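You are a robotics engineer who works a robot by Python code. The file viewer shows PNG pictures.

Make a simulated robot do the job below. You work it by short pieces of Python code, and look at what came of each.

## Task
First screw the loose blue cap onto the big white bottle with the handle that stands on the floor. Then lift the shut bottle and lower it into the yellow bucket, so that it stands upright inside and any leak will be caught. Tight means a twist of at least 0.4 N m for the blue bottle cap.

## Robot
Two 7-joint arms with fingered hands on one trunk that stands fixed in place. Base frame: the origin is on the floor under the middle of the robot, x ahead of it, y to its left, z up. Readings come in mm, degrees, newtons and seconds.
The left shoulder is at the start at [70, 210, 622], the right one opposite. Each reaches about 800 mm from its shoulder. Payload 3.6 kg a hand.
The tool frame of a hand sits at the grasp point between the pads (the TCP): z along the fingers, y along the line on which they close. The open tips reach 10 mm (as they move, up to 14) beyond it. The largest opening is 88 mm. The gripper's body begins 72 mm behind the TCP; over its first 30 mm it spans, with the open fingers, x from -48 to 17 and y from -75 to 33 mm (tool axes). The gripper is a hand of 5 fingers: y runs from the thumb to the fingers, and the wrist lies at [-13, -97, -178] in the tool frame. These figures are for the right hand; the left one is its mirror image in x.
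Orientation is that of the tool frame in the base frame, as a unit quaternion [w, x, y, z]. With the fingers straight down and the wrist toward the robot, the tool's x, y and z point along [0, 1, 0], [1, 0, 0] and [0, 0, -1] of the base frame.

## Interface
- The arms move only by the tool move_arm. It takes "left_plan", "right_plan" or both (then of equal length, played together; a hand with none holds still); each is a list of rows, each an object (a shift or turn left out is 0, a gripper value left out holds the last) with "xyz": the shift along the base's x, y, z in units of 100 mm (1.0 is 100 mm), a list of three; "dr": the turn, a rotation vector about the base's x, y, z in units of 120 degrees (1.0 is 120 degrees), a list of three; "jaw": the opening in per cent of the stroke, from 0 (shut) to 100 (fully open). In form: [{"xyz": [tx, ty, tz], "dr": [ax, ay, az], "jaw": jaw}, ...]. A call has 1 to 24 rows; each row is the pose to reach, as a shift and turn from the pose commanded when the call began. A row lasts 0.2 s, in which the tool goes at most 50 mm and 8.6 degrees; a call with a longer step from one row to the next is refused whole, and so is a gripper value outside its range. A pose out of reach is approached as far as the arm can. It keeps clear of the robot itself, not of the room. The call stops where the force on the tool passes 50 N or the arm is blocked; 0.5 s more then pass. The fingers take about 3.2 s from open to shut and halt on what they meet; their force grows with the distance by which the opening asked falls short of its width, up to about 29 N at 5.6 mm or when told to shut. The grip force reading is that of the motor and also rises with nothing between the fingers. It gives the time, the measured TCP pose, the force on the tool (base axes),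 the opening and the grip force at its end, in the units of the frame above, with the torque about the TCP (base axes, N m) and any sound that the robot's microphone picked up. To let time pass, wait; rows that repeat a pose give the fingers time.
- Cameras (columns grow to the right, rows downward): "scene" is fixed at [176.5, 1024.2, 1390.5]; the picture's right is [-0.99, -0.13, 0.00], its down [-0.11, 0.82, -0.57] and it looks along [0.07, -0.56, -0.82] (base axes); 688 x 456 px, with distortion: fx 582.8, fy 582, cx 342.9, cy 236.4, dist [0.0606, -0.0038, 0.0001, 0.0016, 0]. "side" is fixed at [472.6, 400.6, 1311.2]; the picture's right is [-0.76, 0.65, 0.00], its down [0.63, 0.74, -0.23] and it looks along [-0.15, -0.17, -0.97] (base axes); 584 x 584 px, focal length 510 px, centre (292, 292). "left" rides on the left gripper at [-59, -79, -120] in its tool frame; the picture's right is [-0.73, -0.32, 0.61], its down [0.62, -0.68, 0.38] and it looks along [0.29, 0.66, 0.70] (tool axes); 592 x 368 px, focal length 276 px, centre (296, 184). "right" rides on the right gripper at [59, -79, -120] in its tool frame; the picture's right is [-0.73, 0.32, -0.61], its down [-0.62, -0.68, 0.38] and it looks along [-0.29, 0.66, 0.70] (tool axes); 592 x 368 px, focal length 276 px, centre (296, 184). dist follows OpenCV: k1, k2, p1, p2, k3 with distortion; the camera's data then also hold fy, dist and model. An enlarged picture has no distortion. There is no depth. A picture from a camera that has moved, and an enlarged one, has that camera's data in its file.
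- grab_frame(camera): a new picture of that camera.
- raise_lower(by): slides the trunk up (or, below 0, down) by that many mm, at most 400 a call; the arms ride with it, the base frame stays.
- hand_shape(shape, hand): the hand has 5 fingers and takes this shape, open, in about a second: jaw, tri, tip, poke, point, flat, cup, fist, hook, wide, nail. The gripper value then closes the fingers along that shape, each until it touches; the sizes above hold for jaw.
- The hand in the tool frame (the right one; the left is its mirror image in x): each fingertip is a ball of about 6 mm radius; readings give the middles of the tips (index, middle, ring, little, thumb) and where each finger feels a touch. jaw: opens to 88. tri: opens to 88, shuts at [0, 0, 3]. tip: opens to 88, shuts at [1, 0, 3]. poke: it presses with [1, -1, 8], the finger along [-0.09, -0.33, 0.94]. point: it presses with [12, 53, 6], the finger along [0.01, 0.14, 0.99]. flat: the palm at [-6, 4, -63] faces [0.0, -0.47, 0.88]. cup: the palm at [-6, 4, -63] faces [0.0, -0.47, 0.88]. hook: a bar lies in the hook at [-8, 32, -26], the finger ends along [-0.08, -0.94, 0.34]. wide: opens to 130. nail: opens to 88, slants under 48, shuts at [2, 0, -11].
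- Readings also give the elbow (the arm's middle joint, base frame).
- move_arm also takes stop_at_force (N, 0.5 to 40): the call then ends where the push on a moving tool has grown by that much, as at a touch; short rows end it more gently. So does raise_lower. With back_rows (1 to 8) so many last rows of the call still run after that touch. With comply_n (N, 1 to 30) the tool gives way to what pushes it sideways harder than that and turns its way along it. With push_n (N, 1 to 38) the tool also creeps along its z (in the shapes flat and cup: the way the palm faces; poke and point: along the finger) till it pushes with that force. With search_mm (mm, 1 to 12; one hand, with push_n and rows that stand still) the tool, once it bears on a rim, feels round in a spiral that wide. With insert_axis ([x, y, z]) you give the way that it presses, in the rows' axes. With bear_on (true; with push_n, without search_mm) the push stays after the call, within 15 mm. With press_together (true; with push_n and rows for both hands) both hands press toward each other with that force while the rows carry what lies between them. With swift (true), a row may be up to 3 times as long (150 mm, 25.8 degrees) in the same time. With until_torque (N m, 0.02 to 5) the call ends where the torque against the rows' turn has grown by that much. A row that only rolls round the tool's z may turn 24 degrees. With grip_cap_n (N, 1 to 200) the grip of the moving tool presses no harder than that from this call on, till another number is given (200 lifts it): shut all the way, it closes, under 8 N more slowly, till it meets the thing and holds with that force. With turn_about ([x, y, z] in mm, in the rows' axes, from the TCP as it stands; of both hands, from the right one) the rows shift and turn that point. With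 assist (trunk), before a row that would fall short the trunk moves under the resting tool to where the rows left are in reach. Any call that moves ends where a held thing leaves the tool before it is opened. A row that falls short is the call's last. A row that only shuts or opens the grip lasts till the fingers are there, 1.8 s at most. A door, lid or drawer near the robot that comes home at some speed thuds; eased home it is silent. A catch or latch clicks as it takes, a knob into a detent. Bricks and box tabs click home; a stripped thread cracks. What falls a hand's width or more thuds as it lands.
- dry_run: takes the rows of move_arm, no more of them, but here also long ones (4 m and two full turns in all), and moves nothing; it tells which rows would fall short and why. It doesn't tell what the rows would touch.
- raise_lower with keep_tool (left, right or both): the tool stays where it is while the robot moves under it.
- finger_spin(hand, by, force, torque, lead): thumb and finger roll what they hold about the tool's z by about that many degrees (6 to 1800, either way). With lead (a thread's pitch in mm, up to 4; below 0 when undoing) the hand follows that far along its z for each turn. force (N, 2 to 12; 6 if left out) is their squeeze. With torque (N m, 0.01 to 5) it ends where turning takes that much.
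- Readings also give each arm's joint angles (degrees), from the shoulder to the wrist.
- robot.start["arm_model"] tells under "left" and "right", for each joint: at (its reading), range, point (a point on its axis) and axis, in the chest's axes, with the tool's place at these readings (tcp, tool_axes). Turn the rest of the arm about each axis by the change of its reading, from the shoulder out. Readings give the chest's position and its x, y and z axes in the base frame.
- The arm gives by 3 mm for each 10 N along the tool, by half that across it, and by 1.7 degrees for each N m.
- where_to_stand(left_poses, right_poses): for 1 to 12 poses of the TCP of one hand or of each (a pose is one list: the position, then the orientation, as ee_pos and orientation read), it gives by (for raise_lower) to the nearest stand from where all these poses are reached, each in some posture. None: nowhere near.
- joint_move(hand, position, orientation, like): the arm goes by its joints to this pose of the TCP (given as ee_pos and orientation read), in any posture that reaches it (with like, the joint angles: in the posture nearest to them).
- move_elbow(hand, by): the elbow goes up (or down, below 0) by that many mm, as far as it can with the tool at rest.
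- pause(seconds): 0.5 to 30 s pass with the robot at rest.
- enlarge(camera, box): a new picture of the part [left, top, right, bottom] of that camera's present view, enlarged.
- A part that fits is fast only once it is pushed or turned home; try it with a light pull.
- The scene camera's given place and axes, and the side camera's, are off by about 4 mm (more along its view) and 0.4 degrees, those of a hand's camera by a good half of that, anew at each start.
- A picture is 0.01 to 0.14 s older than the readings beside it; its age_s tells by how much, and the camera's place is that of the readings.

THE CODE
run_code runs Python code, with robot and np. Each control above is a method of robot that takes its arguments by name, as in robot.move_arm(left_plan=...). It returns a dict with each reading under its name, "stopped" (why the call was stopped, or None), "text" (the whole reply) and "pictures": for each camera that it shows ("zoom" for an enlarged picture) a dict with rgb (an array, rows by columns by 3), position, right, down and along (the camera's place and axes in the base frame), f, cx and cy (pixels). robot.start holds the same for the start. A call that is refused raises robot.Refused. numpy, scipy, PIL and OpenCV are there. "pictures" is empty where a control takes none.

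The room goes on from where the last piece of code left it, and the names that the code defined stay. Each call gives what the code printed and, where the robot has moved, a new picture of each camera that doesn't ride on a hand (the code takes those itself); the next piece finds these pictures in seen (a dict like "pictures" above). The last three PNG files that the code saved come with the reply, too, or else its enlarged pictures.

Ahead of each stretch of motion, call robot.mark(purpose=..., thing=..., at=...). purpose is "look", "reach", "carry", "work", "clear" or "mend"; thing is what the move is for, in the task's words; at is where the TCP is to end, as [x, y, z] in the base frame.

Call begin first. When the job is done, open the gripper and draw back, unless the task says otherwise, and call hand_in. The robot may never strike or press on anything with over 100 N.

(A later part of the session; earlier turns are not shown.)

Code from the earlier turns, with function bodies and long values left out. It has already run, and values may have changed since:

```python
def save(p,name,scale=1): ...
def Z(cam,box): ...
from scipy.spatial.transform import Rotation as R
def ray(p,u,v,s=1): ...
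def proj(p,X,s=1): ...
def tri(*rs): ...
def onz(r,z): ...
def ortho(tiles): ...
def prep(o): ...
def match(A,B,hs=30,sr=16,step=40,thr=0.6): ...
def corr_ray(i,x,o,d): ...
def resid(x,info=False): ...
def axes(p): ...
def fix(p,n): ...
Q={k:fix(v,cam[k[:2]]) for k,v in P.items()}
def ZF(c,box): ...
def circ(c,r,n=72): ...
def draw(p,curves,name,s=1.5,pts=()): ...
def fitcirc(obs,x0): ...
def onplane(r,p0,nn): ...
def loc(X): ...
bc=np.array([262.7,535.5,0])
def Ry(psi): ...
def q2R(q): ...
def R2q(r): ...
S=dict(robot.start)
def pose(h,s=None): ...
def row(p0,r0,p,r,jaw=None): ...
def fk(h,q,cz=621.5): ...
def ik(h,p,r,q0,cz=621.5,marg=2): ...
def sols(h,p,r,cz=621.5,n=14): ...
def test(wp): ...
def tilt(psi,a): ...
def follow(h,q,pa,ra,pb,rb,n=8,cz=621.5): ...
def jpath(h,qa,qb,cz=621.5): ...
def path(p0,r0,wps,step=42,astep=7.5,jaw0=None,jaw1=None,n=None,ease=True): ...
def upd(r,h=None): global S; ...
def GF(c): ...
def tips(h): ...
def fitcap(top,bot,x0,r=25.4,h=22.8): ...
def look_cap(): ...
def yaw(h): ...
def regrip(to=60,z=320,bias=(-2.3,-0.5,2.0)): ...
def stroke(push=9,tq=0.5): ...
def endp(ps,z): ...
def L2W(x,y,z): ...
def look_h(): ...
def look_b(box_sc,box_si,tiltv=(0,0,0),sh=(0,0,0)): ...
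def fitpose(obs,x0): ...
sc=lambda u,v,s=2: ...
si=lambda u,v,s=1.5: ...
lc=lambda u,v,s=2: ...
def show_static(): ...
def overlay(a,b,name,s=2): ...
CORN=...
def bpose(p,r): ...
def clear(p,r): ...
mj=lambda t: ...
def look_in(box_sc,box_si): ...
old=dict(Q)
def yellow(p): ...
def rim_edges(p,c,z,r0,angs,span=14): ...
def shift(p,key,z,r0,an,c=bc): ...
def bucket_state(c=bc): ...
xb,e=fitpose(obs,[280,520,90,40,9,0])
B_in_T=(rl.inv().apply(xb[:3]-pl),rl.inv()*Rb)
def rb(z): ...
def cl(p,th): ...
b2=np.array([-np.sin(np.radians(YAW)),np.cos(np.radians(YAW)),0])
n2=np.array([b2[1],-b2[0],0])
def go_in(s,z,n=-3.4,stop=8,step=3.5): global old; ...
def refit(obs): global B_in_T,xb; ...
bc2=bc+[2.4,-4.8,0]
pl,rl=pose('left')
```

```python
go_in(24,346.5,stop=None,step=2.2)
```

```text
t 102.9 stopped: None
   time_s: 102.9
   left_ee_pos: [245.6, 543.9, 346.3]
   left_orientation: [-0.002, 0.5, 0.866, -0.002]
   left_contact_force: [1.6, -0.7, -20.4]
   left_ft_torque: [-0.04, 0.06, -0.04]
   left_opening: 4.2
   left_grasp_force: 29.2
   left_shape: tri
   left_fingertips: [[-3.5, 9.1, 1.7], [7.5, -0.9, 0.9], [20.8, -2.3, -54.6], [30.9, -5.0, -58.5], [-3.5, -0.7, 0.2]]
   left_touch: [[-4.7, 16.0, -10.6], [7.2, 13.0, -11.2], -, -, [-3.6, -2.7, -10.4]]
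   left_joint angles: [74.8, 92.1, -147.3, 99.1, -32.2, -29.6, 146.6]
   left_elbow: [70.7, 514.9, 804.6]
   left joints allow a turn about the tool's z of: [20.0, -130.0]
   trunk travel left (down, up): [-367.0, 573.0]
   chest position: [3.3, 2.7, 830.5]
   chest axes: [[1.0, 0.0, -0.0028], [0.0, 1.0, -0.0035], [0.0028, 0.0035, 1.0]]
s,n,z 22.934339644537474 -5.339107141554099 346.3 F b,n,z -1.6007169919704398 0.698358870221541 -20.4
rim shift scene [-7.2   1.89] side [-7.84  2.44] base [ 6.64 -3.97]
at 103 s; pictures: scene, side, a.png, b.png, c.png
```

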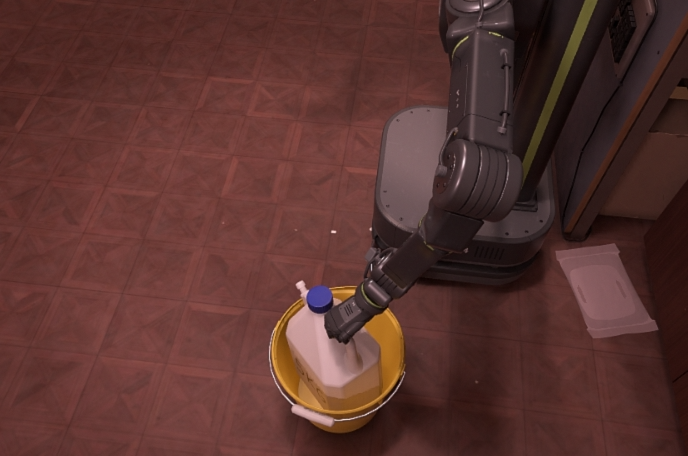

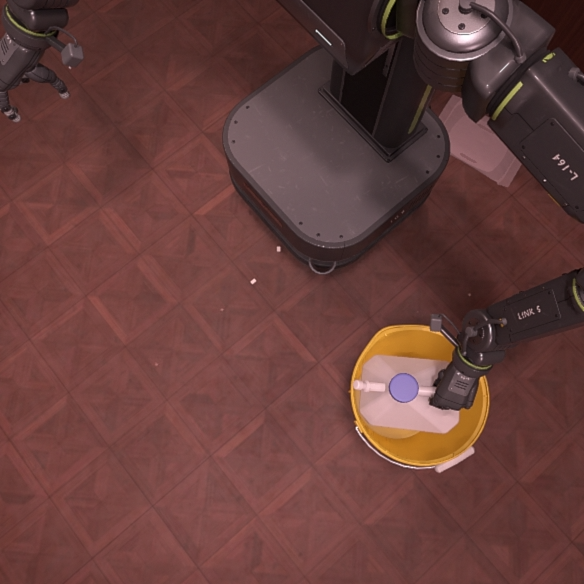

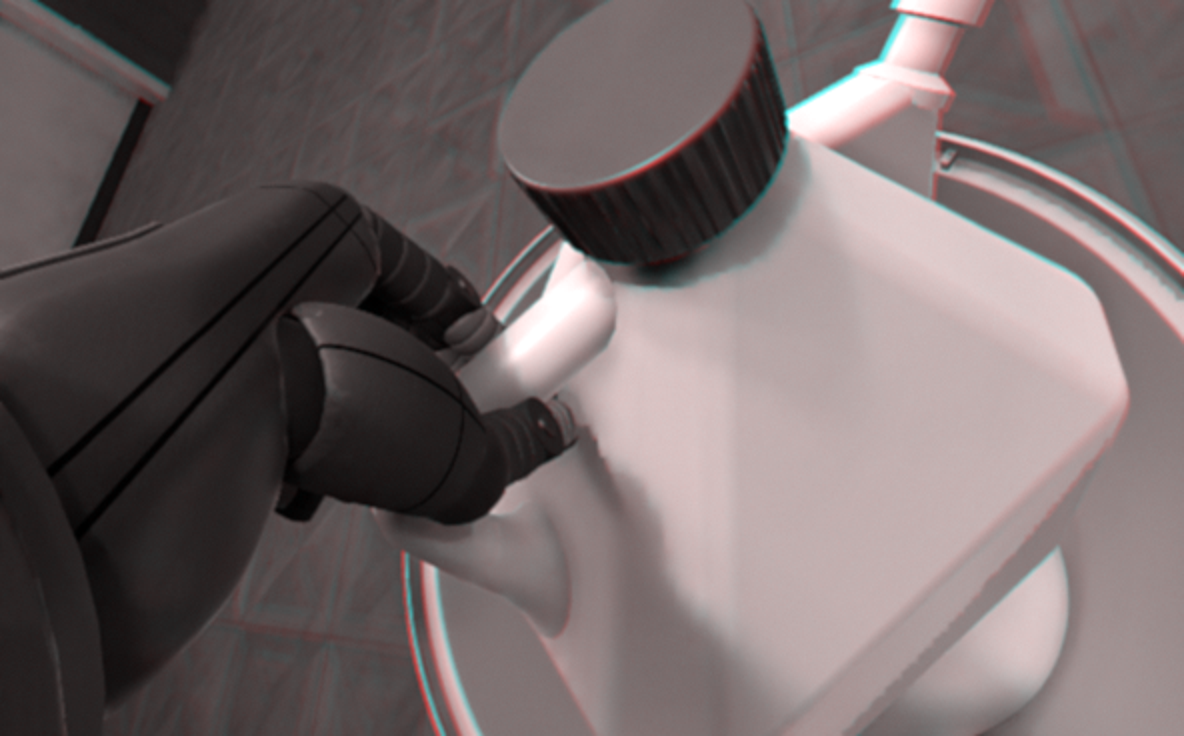

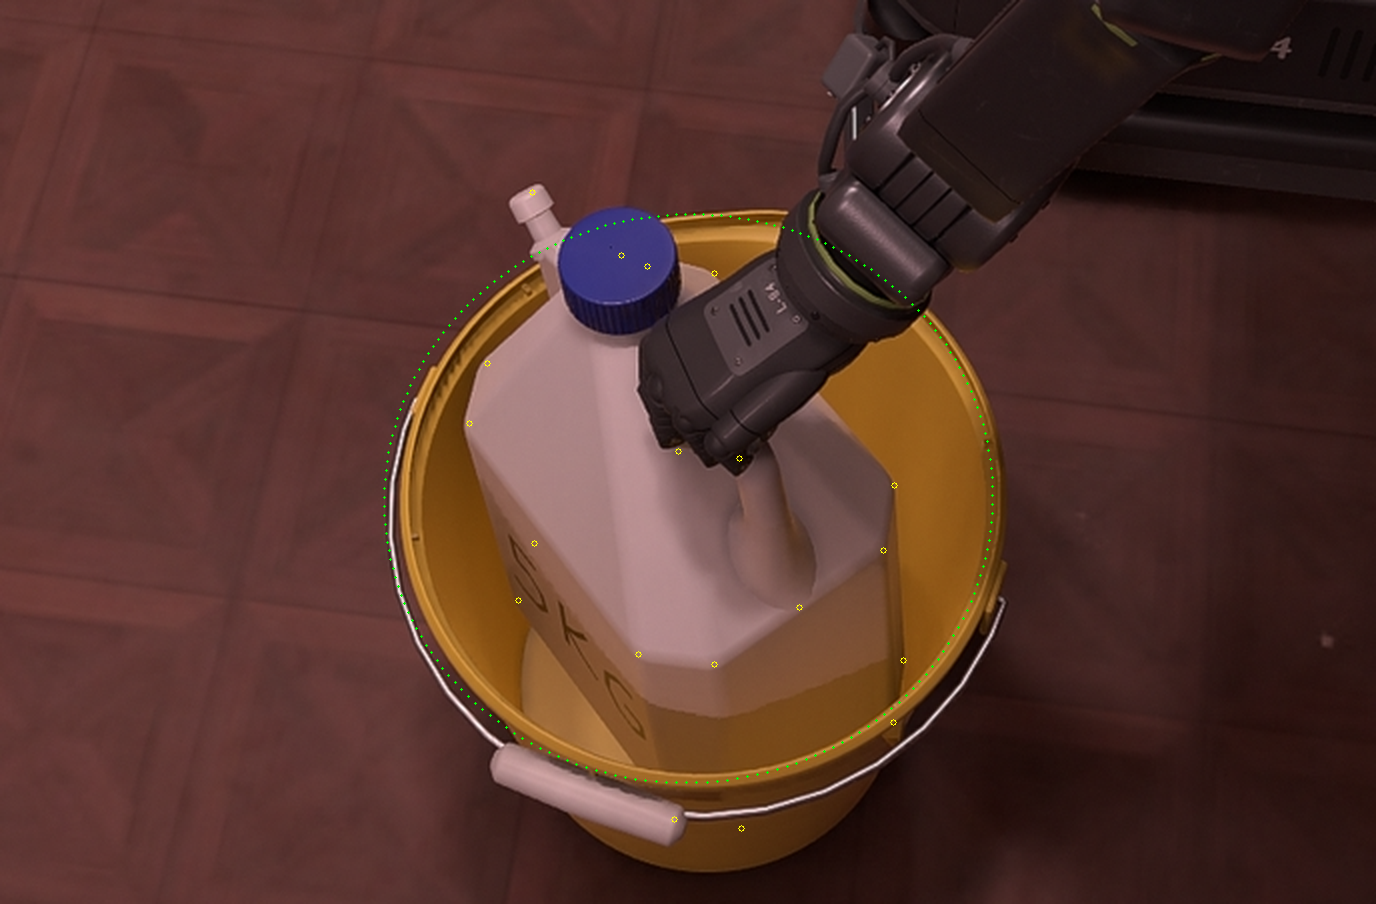

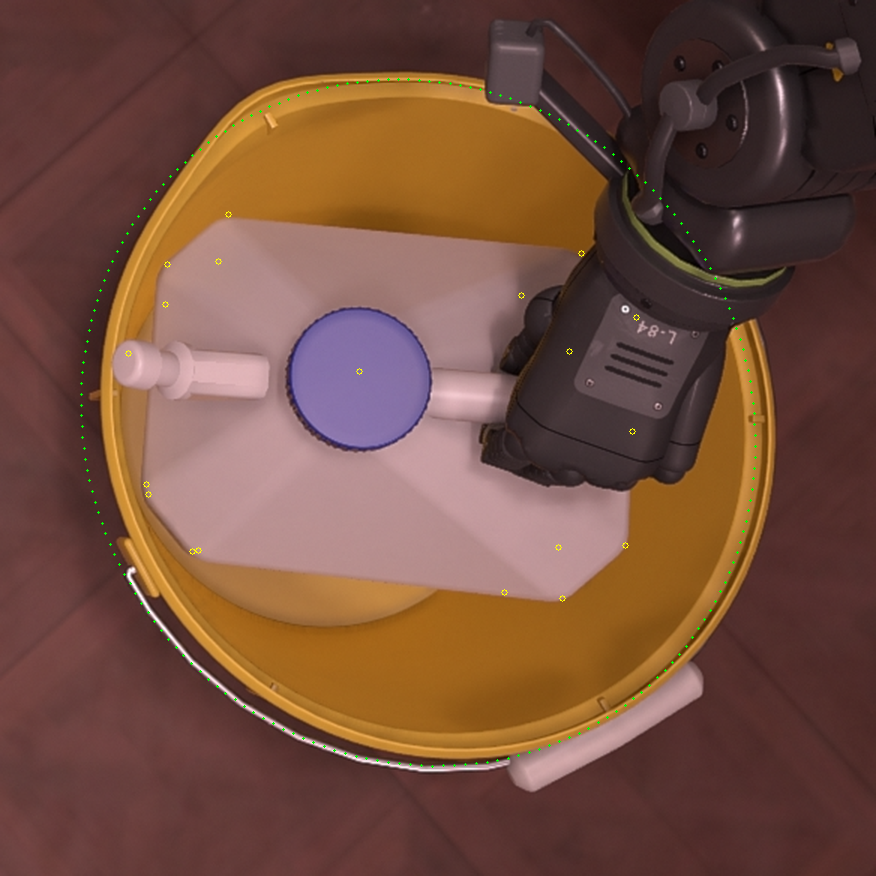

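```python
bc2=bc+[-7.5,2.2,0]
pl,rl=pose('left');s0=(pl-bc2)@b2;n0=(pl-bc2)@n2;print(s0,n0)
go_in(s0+0.5,340,n=n0,stop=None,step=1.6)
```

```text
11.071761680828338 -2.831270612806254
t 104.4 stopped: None
   time_s: 104.4
   left_ee_pos: [245.1, 543.9, 344.9]
   left_orientation: [-0.002, 0.5, 0.866, -0.001]
   left_contact_force: [2.0, -0.3, -4.8]
   left_ft_torque: [0.07, 0.08, -0.05]
   left_opening: 4.3
   left_grasp_force: 28.8
   left_shape: tri
   left_fingertips: [[-3.5, 9.1, 1.7], [8.0, -2.0, -0.5], [20.8, -2.3, -54.6], [30.9, -5.0, -58.5], [-3.5, -0.7, 0.2]]
   left_touch: [[-4.5, 16.1, -12.4], [5.9, 11.5, -12.0], [22.6, 2.2, -31.4], -, [-3.9, -1.2, -9.9]]
   left_joint angles: [74.0, 90.9, -147.9, 98.2, -33.9, -30.3, 149.4]
   left_elbow: [72.7, 516.9, 807.6]
   left joints allow a turn about the tool's z of: [20.0, -130.0]
   trunk travel left (down, up): [-367.0, 573.0]
   chest position: [1.7, 1.4, 831.5]
   chest axes: [[1.0, -0.0002, -0.002], [0.0002, 1.0, -0.0013], [0.002, 0.0013, 1.0]]
s,n,z 11.411482332959098 -3.1981355450576925 344.9 F b,n,z -1.579001567873896 1.263627337727298 -4.8
rim shift scene [-7.75  2.54] side [-7.8   3.01] base [-7.94  2.75]
at 104 s; pictures: scene, side, a.png, b.png, c.png
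```

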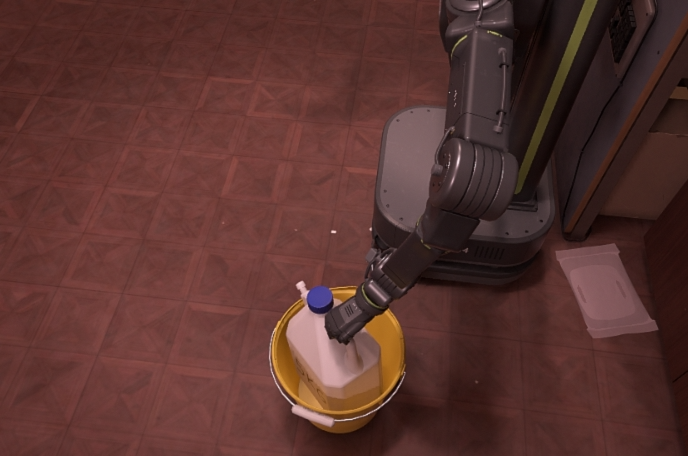

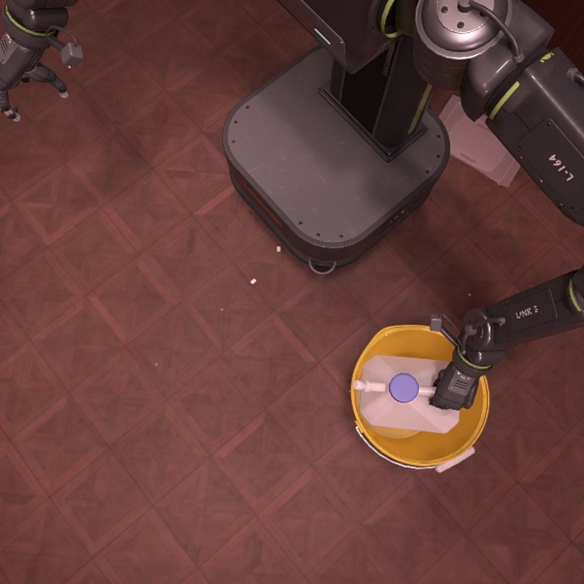

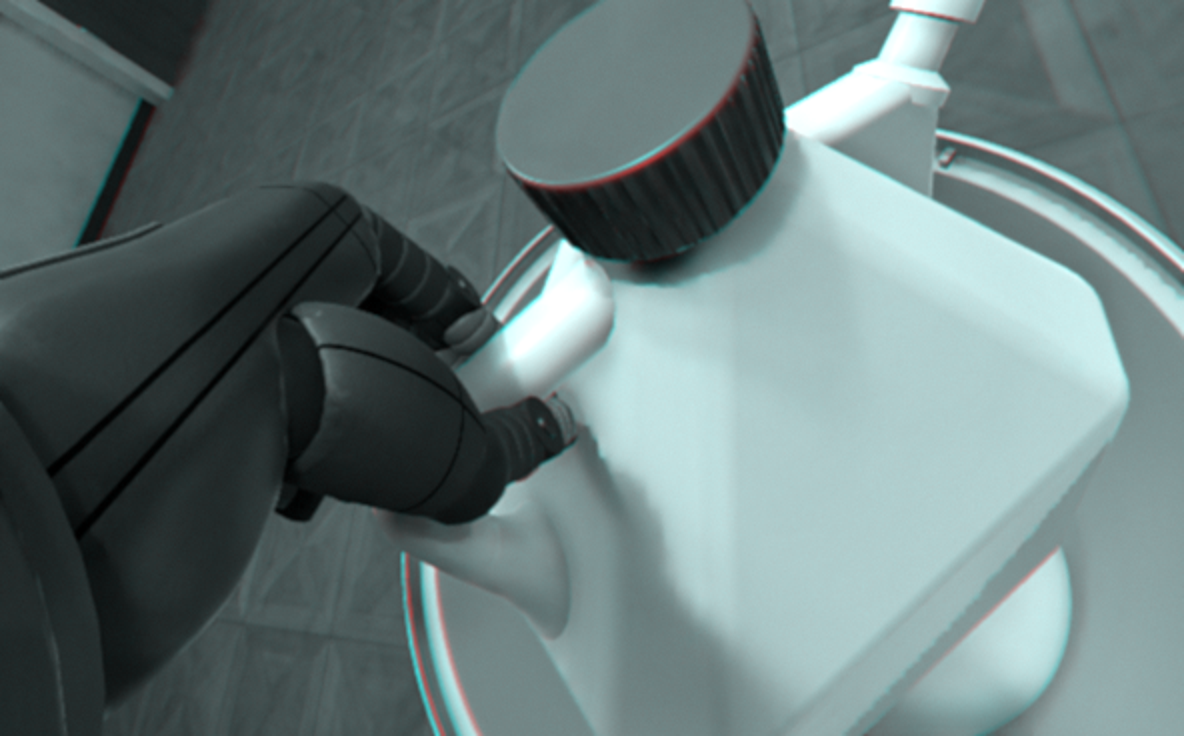

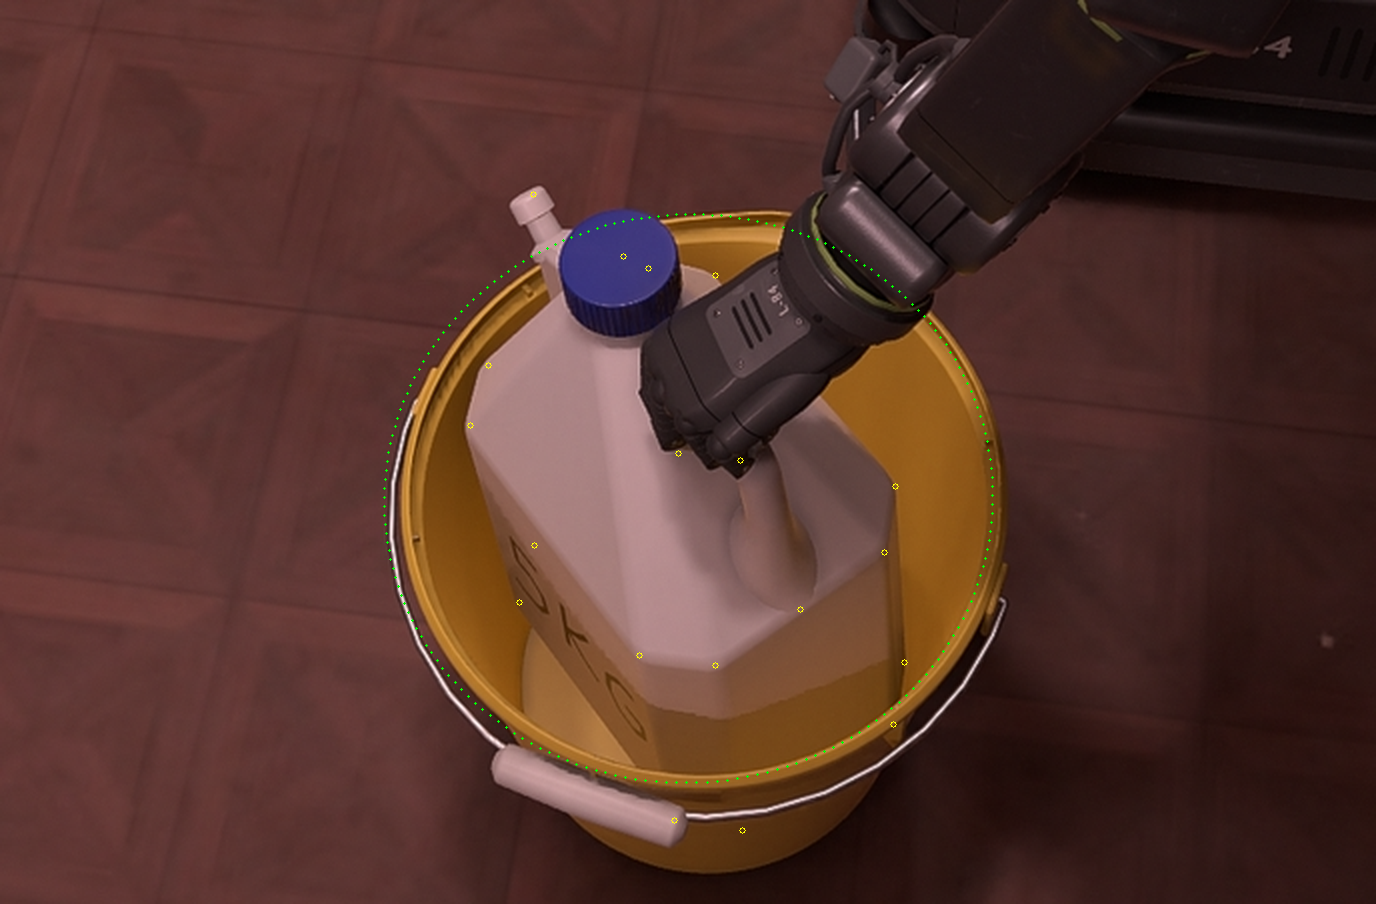

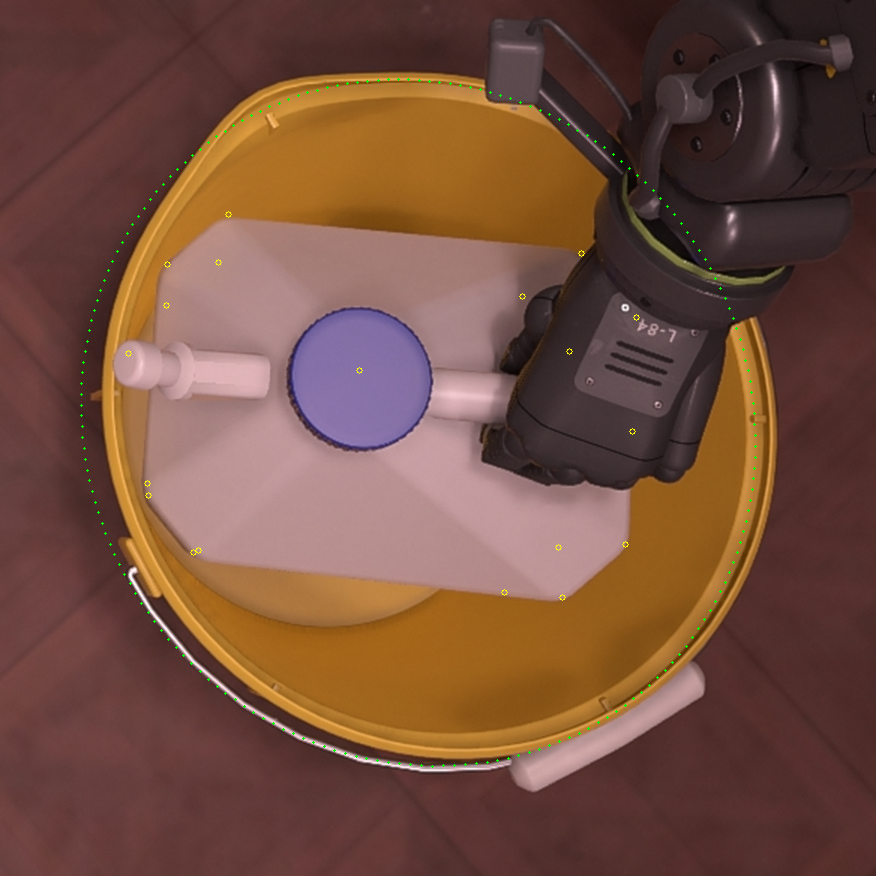

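```python
bc2=bc+[-7.8,2.8,0]
def lever(ds,dz,da,N=8,dn=0,look=True):
    global old
    pl,rl=pose('left');c=rl.apply([-4,4,-12])
    rows=[]
    for k in range(1,N+1):
        t=k/N;D=R.from_rotvec(np.radians(-da*t)*n2)
        sh=(b2*ds+n2*dn+[0,0,dz])*t+c-D.apply(c)
        rows.append({'xyz':(sh/100).tolist(),'dr':(-da*t*n2/120).tolist()})
    d=robot.dry_run(left_plan=rows)['text'];print(d.split('\n')[0])
    assert d.startswith('every')
    old=dict(Q)
    upd(robot.move_arm(left_plan=rows),'left')
    pl,rl=pose('left');F=np.array(S['left_contact_force']);T=np.array(S['left_ft_torque'])
    print('s,n,z',(pl-bc2)@b2,(pl-bc2)@n2,pl[2],'F b,n,z',F@b2,F@n2,F[2],'M',T@n2,T@b2)
    if look: look_in([250,240,420,440],[330,310,510,490]);bucket_state(bc2)
pl,rl=pose('left')
print(robot.dry_run(left_plan=[row(pl,rl,pl+b2*s+[0,0,z],R.from_rotvec(np.radians(-a)*n2)*rl) for s,z,a in [(4,5,10),(15,8,18),(30,10,25),(30,10,32),(30,0,32),(30,100,20)]])['text'])
lever(4,5.5,11)
```

```text
left hand would fall short: row 1, 2, 3, 4, 5, 6 (row 1: joint 3, 7 at its end (1 is at the shoulder); short by 3.0 mm and 3.0 degrees; another posture of the arm reaches the last pose; with assist the robot looks for a place from which the rows are in reach)
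left fingertips at the last pose, as now bent (base frame): [[234.0, 570.0, 439.0], [220.0, 574.0, 436.0], [200.0, 598.0, 483.0], [193.0, 606.0, 483.0], [227.0, 565.0, 440.0]]
every row is in reach
t 109.0 stopped: None
   time_s: 109.0
   left_ee_pos: [244.0, 545.5, 344.3]
   left_orientation: [0.077, 0.494, 0.866, -0.029]
   left_contact_force: [2.4, -1.8, -15.1]
   left_ft_torque: [0.11, 0.24, -0.02]
   left_opening: 4.0
   left_grasp_force: 29.5
   left_shape: tri
   left_fingertips: [[-1.9, 8.9, 1.2], [7.3, -3.2, 0.4], [20.7, -2.8, -55.8], [30.9, -5.0, -58.5], [-5.3, 0.3, 0.7]]
   left_touch: [[-2.2, 16.0, -13.4], [5.4, 13.1, -11.8], [20.8, 1.4, -32.4], -, [-3.9, -2.3, -10.7]]
   left_joint angles: [75.6, 95.6, -148.5, 96.4, -57.4, -25.6, 173.5]
   left_elbow: [49.0, 518.0, 796.3]
   left joints allow a turn about the tool's z of: [100.0, -170.0]
   trunk travel left (down, up): [-367.0, 573.0]
   chest position: [3.5, 2.8, 818.1]
   chest axes: [[1.0, 0.0, -0.0026], [0.0, 1.0, -0.0028], [0.0026, 0.0028, 1.0]]
s,n,z 12.688765240871257 -3.1056781323983866 344.3 F b,n,z -2.9513728863328175 0.5379573271361737 -15.1 M 0.24377619811808038 0.10135662401192352
rim shift scene [-9.27  4.01] side [-9.38  4.45] base [-9.97  3.8 ]
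at 109 s; pictures: scene, side, a.png, b.png, c.png
```

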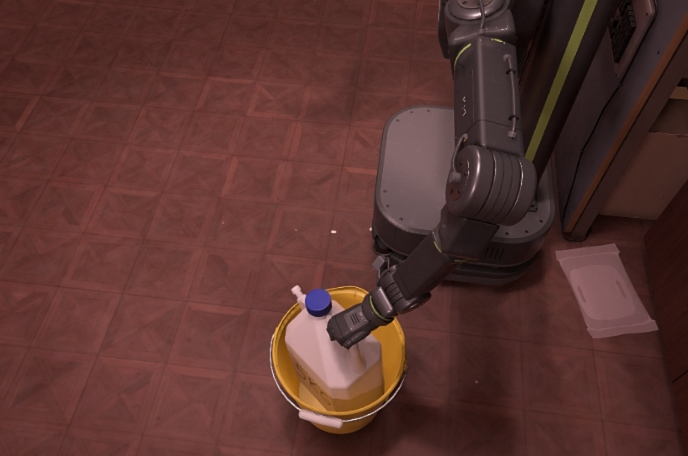

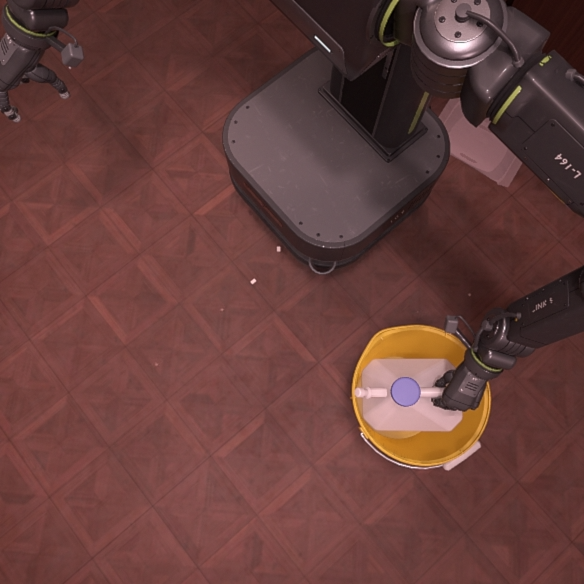

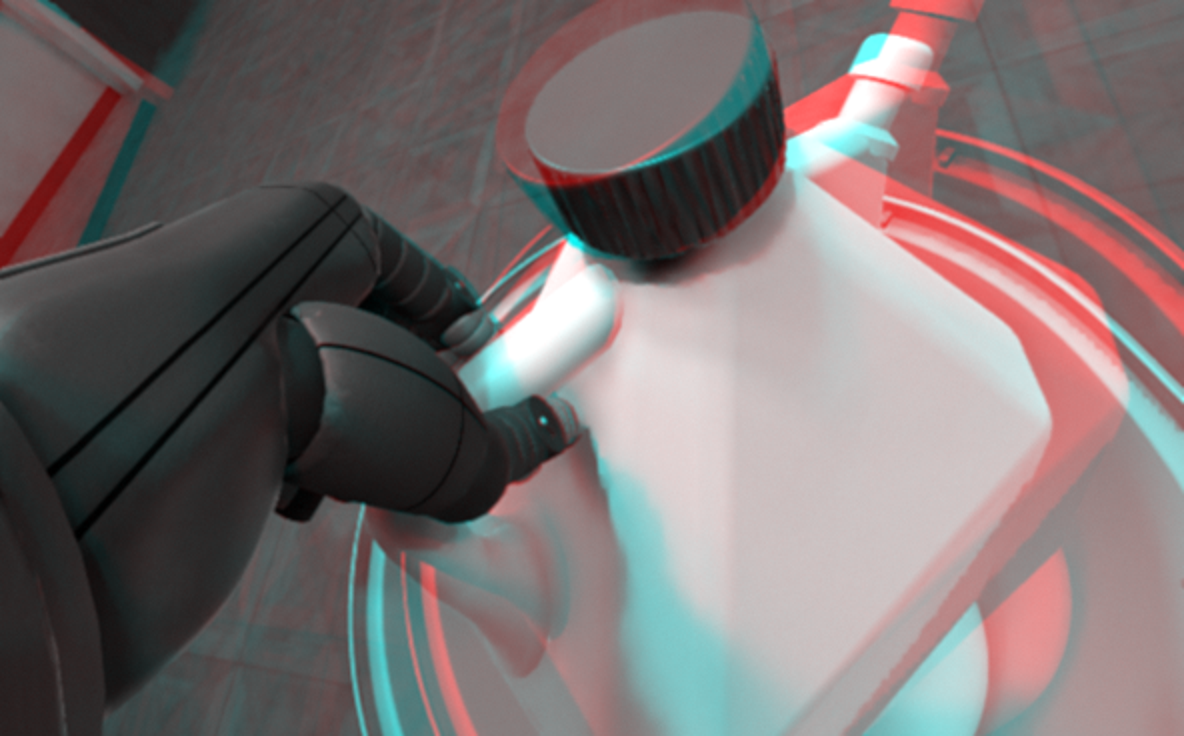

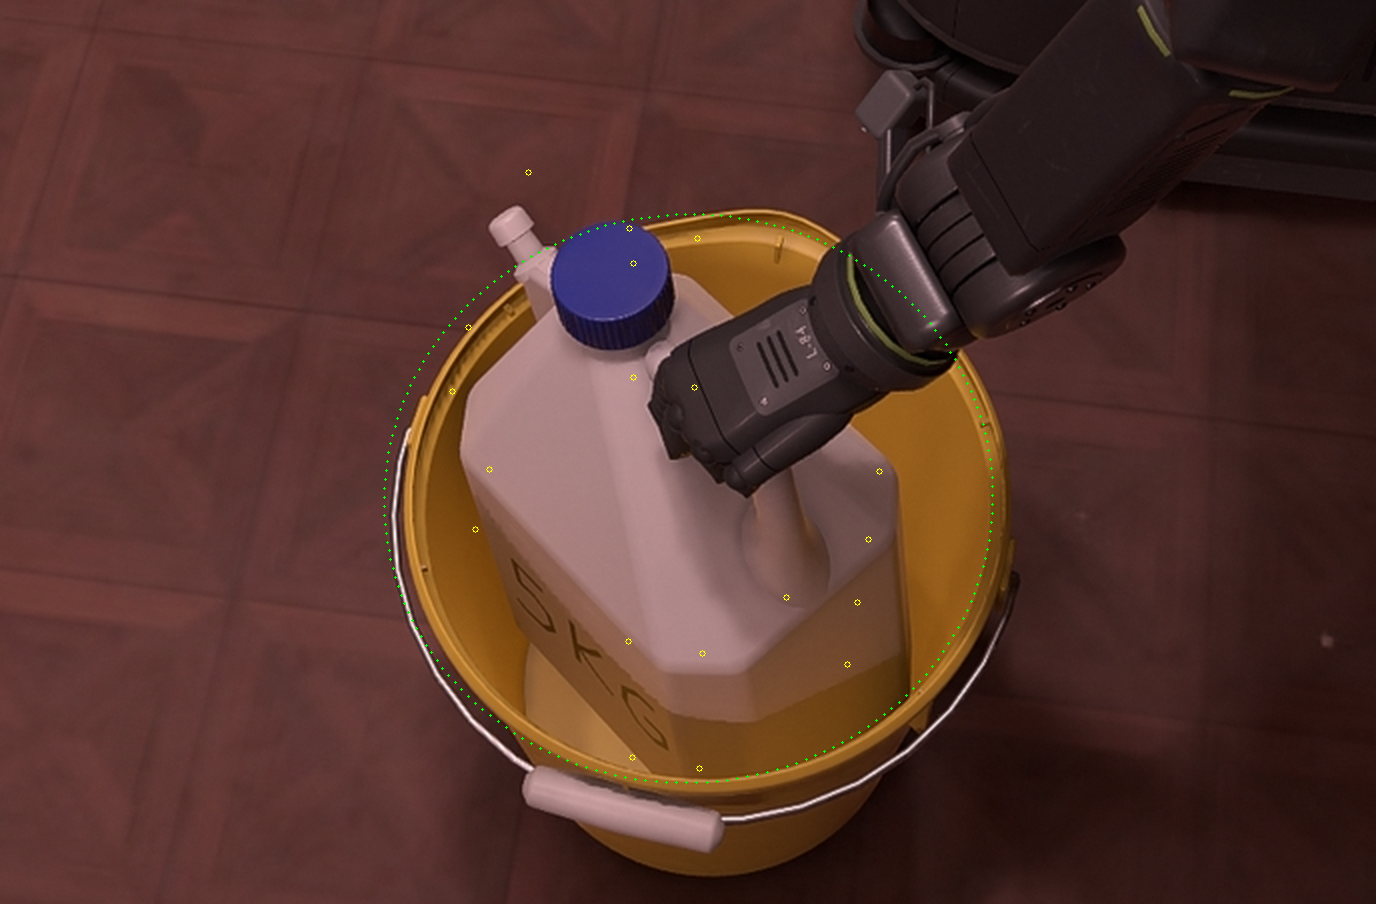

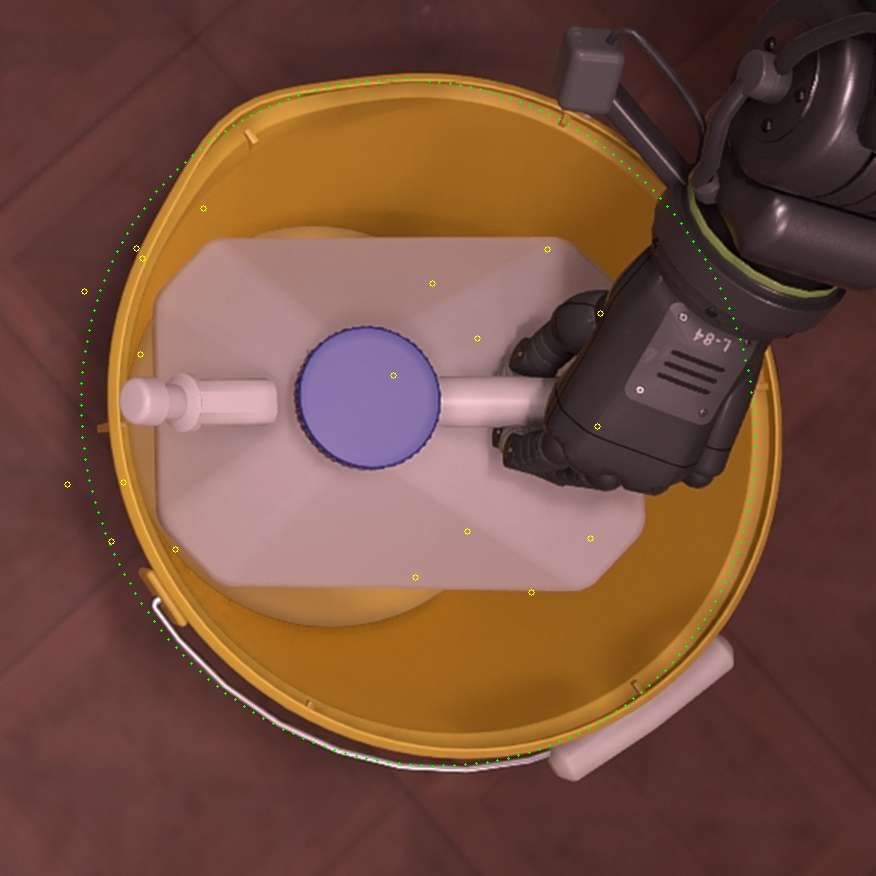

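```python
bc2=bc+[-9.4,4.2,0]
robot.mark(purpose='mend',thing='big white bottle with the handle',at=[244,545,356])
lever(-2,9,-11,N=10)
```

```text
every row is in reach
t 112.0 stopped: None
   time_s: 112.0
   left_ee_pos: [244.9, 546.5, 352.1]
   left_orientation: [-0.001, 0.5, 0.866, -0.002]
   left_contact_force: [0.2, -0.2, -20.6]
   left_ft_torque: [-0.02, 0.06, -0.04]
   left_opening: 4.7
   left_grasp_force: 29.0
   left_shape: tri
   left_fingertips: [[-3.5, 9.1, 0.4], [8.1, -2.1, -0.2], [22.1, -3.6, -55.5], [30.9, -5.0, -58.5], [-5.3, 0.3, 0.7]]
   left_touch: [[-4.2, 16.4, -12.4], [4.9, 10.5, -11.2], -, -, [-4.6, -2.1, -9.5]]
   left_joint angles: [68.0, 96.3, -137.4, 101.8, -29.3, -27.5, 140.4]
   left_elbow: [49.5, 517.3, 806.0]
   left joints allow a turn about the tool's z of: [10.0, -130.0]
   trunk travel left (down, up): [-367.0, 573.0]
   chest position: [0.9, 2.8, 821.2]
   chest axes: [[1.0, 0.0, -0.0027], [0.0, 1.0, -0.0036], [0.0027, 0.0036, 1.0]]
s,n,z 10.69667003441625 -1.5431299928458644 352.1 F b,n,z -0.2826342337528786 0.010857712048272003 -20.6 M 0.02609188096563346 0.057612617955402914
rim shift scene [-9.14  7.37] side [-9.39  7.89] base [-9.21  7.93]
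at 112 s; pictures: scene, side, a.png, b.png, c.png
```

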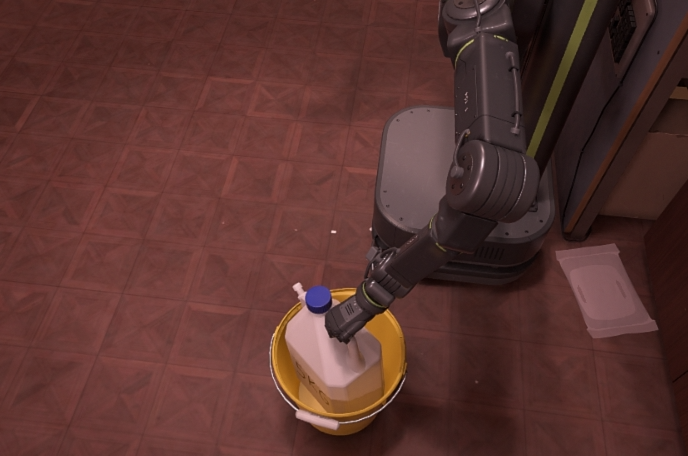

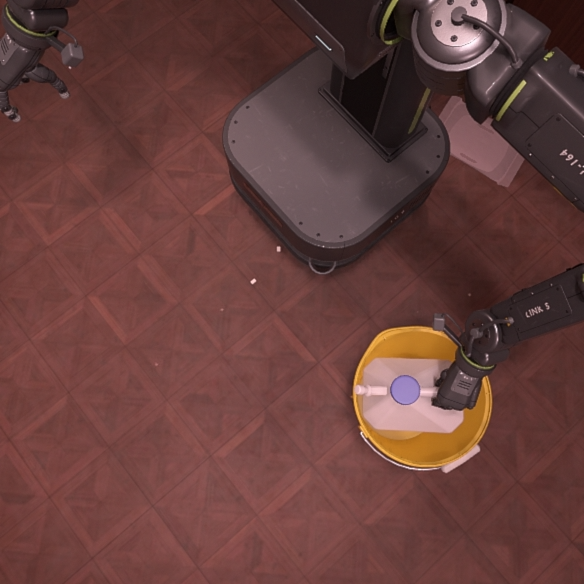

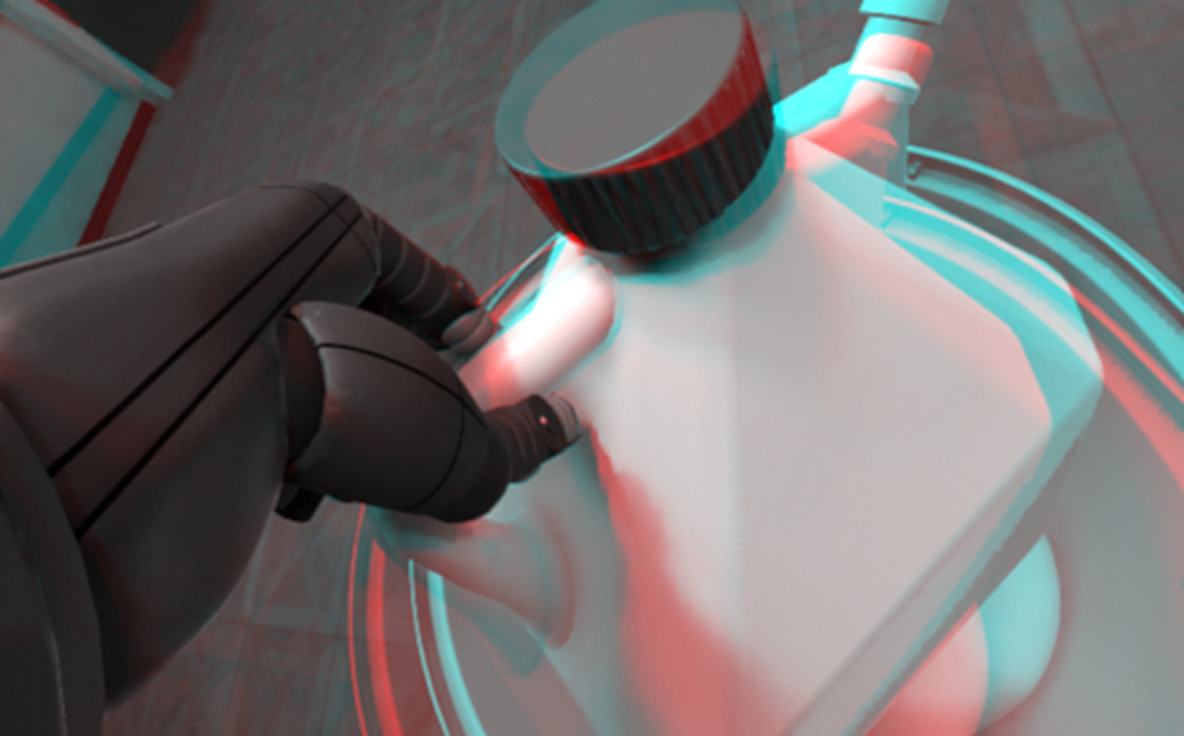

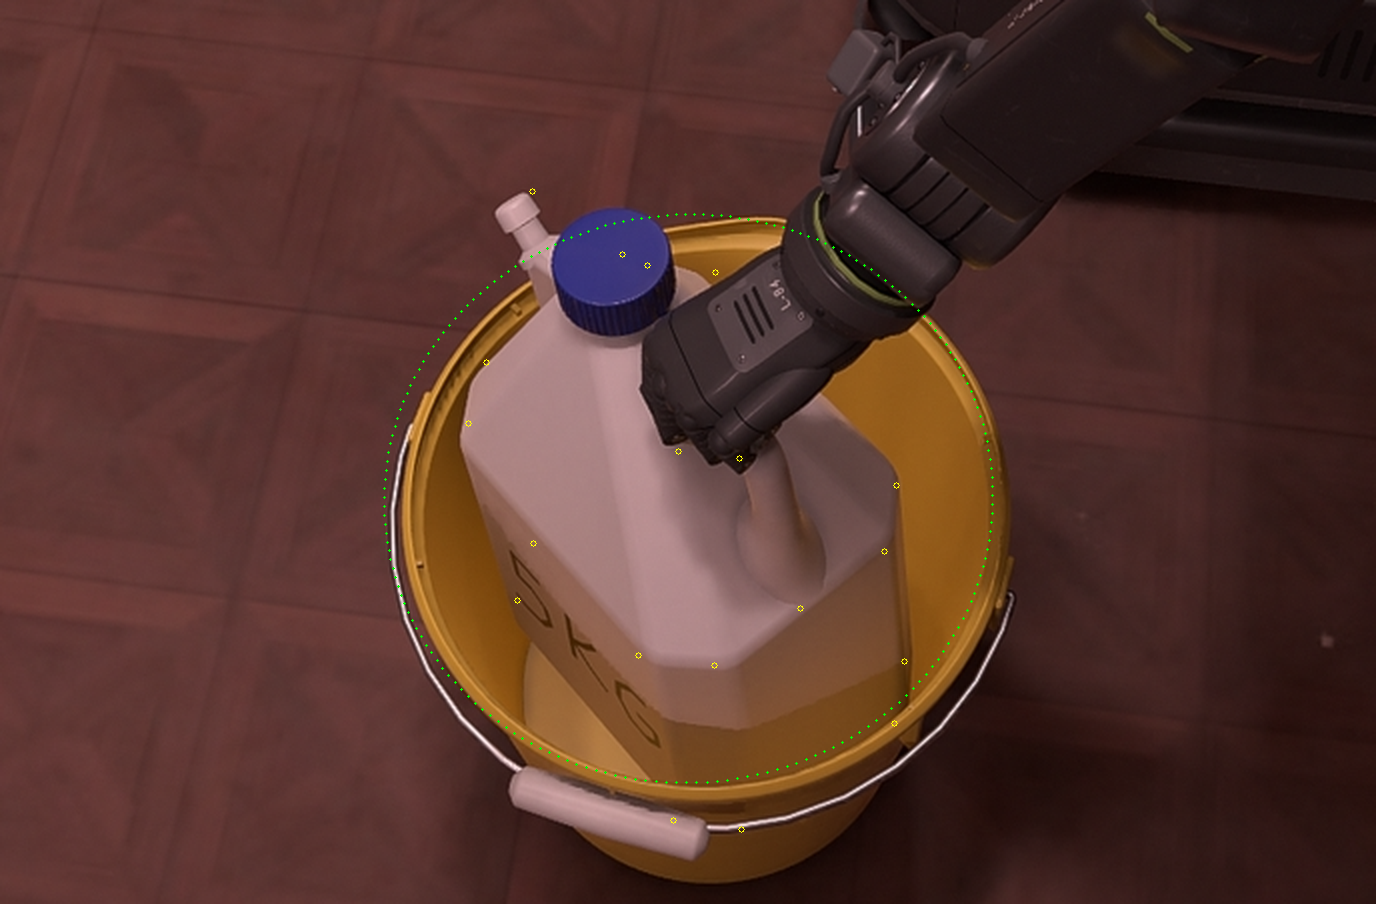

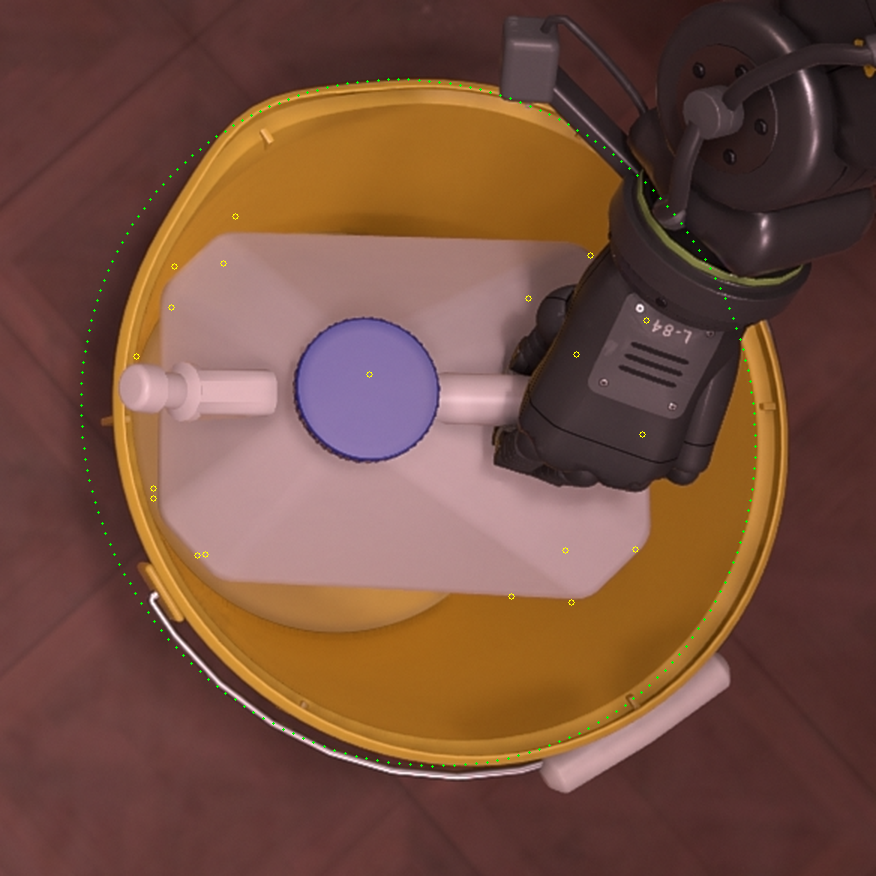

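```python
bc2=bc+[-9.3,7.7,0]
YAW=47;b2=np.array([-np.sin(np.radians(YAW)),np.cos(np.radians(YAW)),0]);n2=np.array([b2[1],-b2[0],0])
pl,rl=pose('left')
robot.mark(purpose='mend',thing='big white bottle with the handle',at=[244,547,343])
rows=[{'xyz':((b2*1.5+[0,0,-14.5])*t/100).tolist()} for t in (.2,.42,.62,.78,.9,1)]
upd(robot.move_arm(left_plan=rows),'left')
Q['l1']=ZF('left',[230,20,592,368]);Q['sc3']=ZF('scene',[250,240,420,440]);Q['si3']=ZF('side',[330,310,510,490])
save(Q['l1'],'a.png',2);save(Q['sc3'],'b.png',2);save(Q['si3'],'c.png',1.5);bucket_state(bc2)
```

```text
t 113.7 stopped: None
   time_s: 113.7
   left_ee_pos: [243.3, 548.6, 343.6]
   left_orientation: [-0.001, 0.5, 0.866, 0.0]
   left_contact_force: [0.8, -1.2, -5.1]
   left_ft_torque: [0.03, 0.06, -0.05]
   left_opening: 5.2
   left_grasp_force: 29.1
   left_shape: tri
   left_fingertips: [[-3.5, 9.1, 0.4], [7.7, -4.0, -1.0], [22.1, -3.6, -55.5], [30.9, -5.0, -58.5], [-4.6, 1.1, -0.8]]
   left_touch: [[-4.0, 17.7, -13.5], [5.7, 11.9, -11.4], [22.4, -0.9, -34.2], -, [-3.9, -1.5, -10.3]]
   left_joint angles: [67.8, 93.4, -140.0, 99.4, -33.3, -28.8, 146.8]
   left_elbow: [62.4, 519.7, 801.5]
   left joints allow a turn about the tool's z of: [20.0, -130.0]
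   trunk travel left (down, up): [-358.0, 582.0]
   chest position: [0.5, 1.3, 822.2]
   chest axes: [[1.0, -0.0001, -0.0019], [0.0001, 1.0, -0.0015], [0.0019, 0.0015, 1.0]]
rim shift scene [-8.47  7.28] side [-8.6   7.67] base [-9.03  7.56]
at 114 s; pictures: scene, side, a.png, b.png, c.png
```

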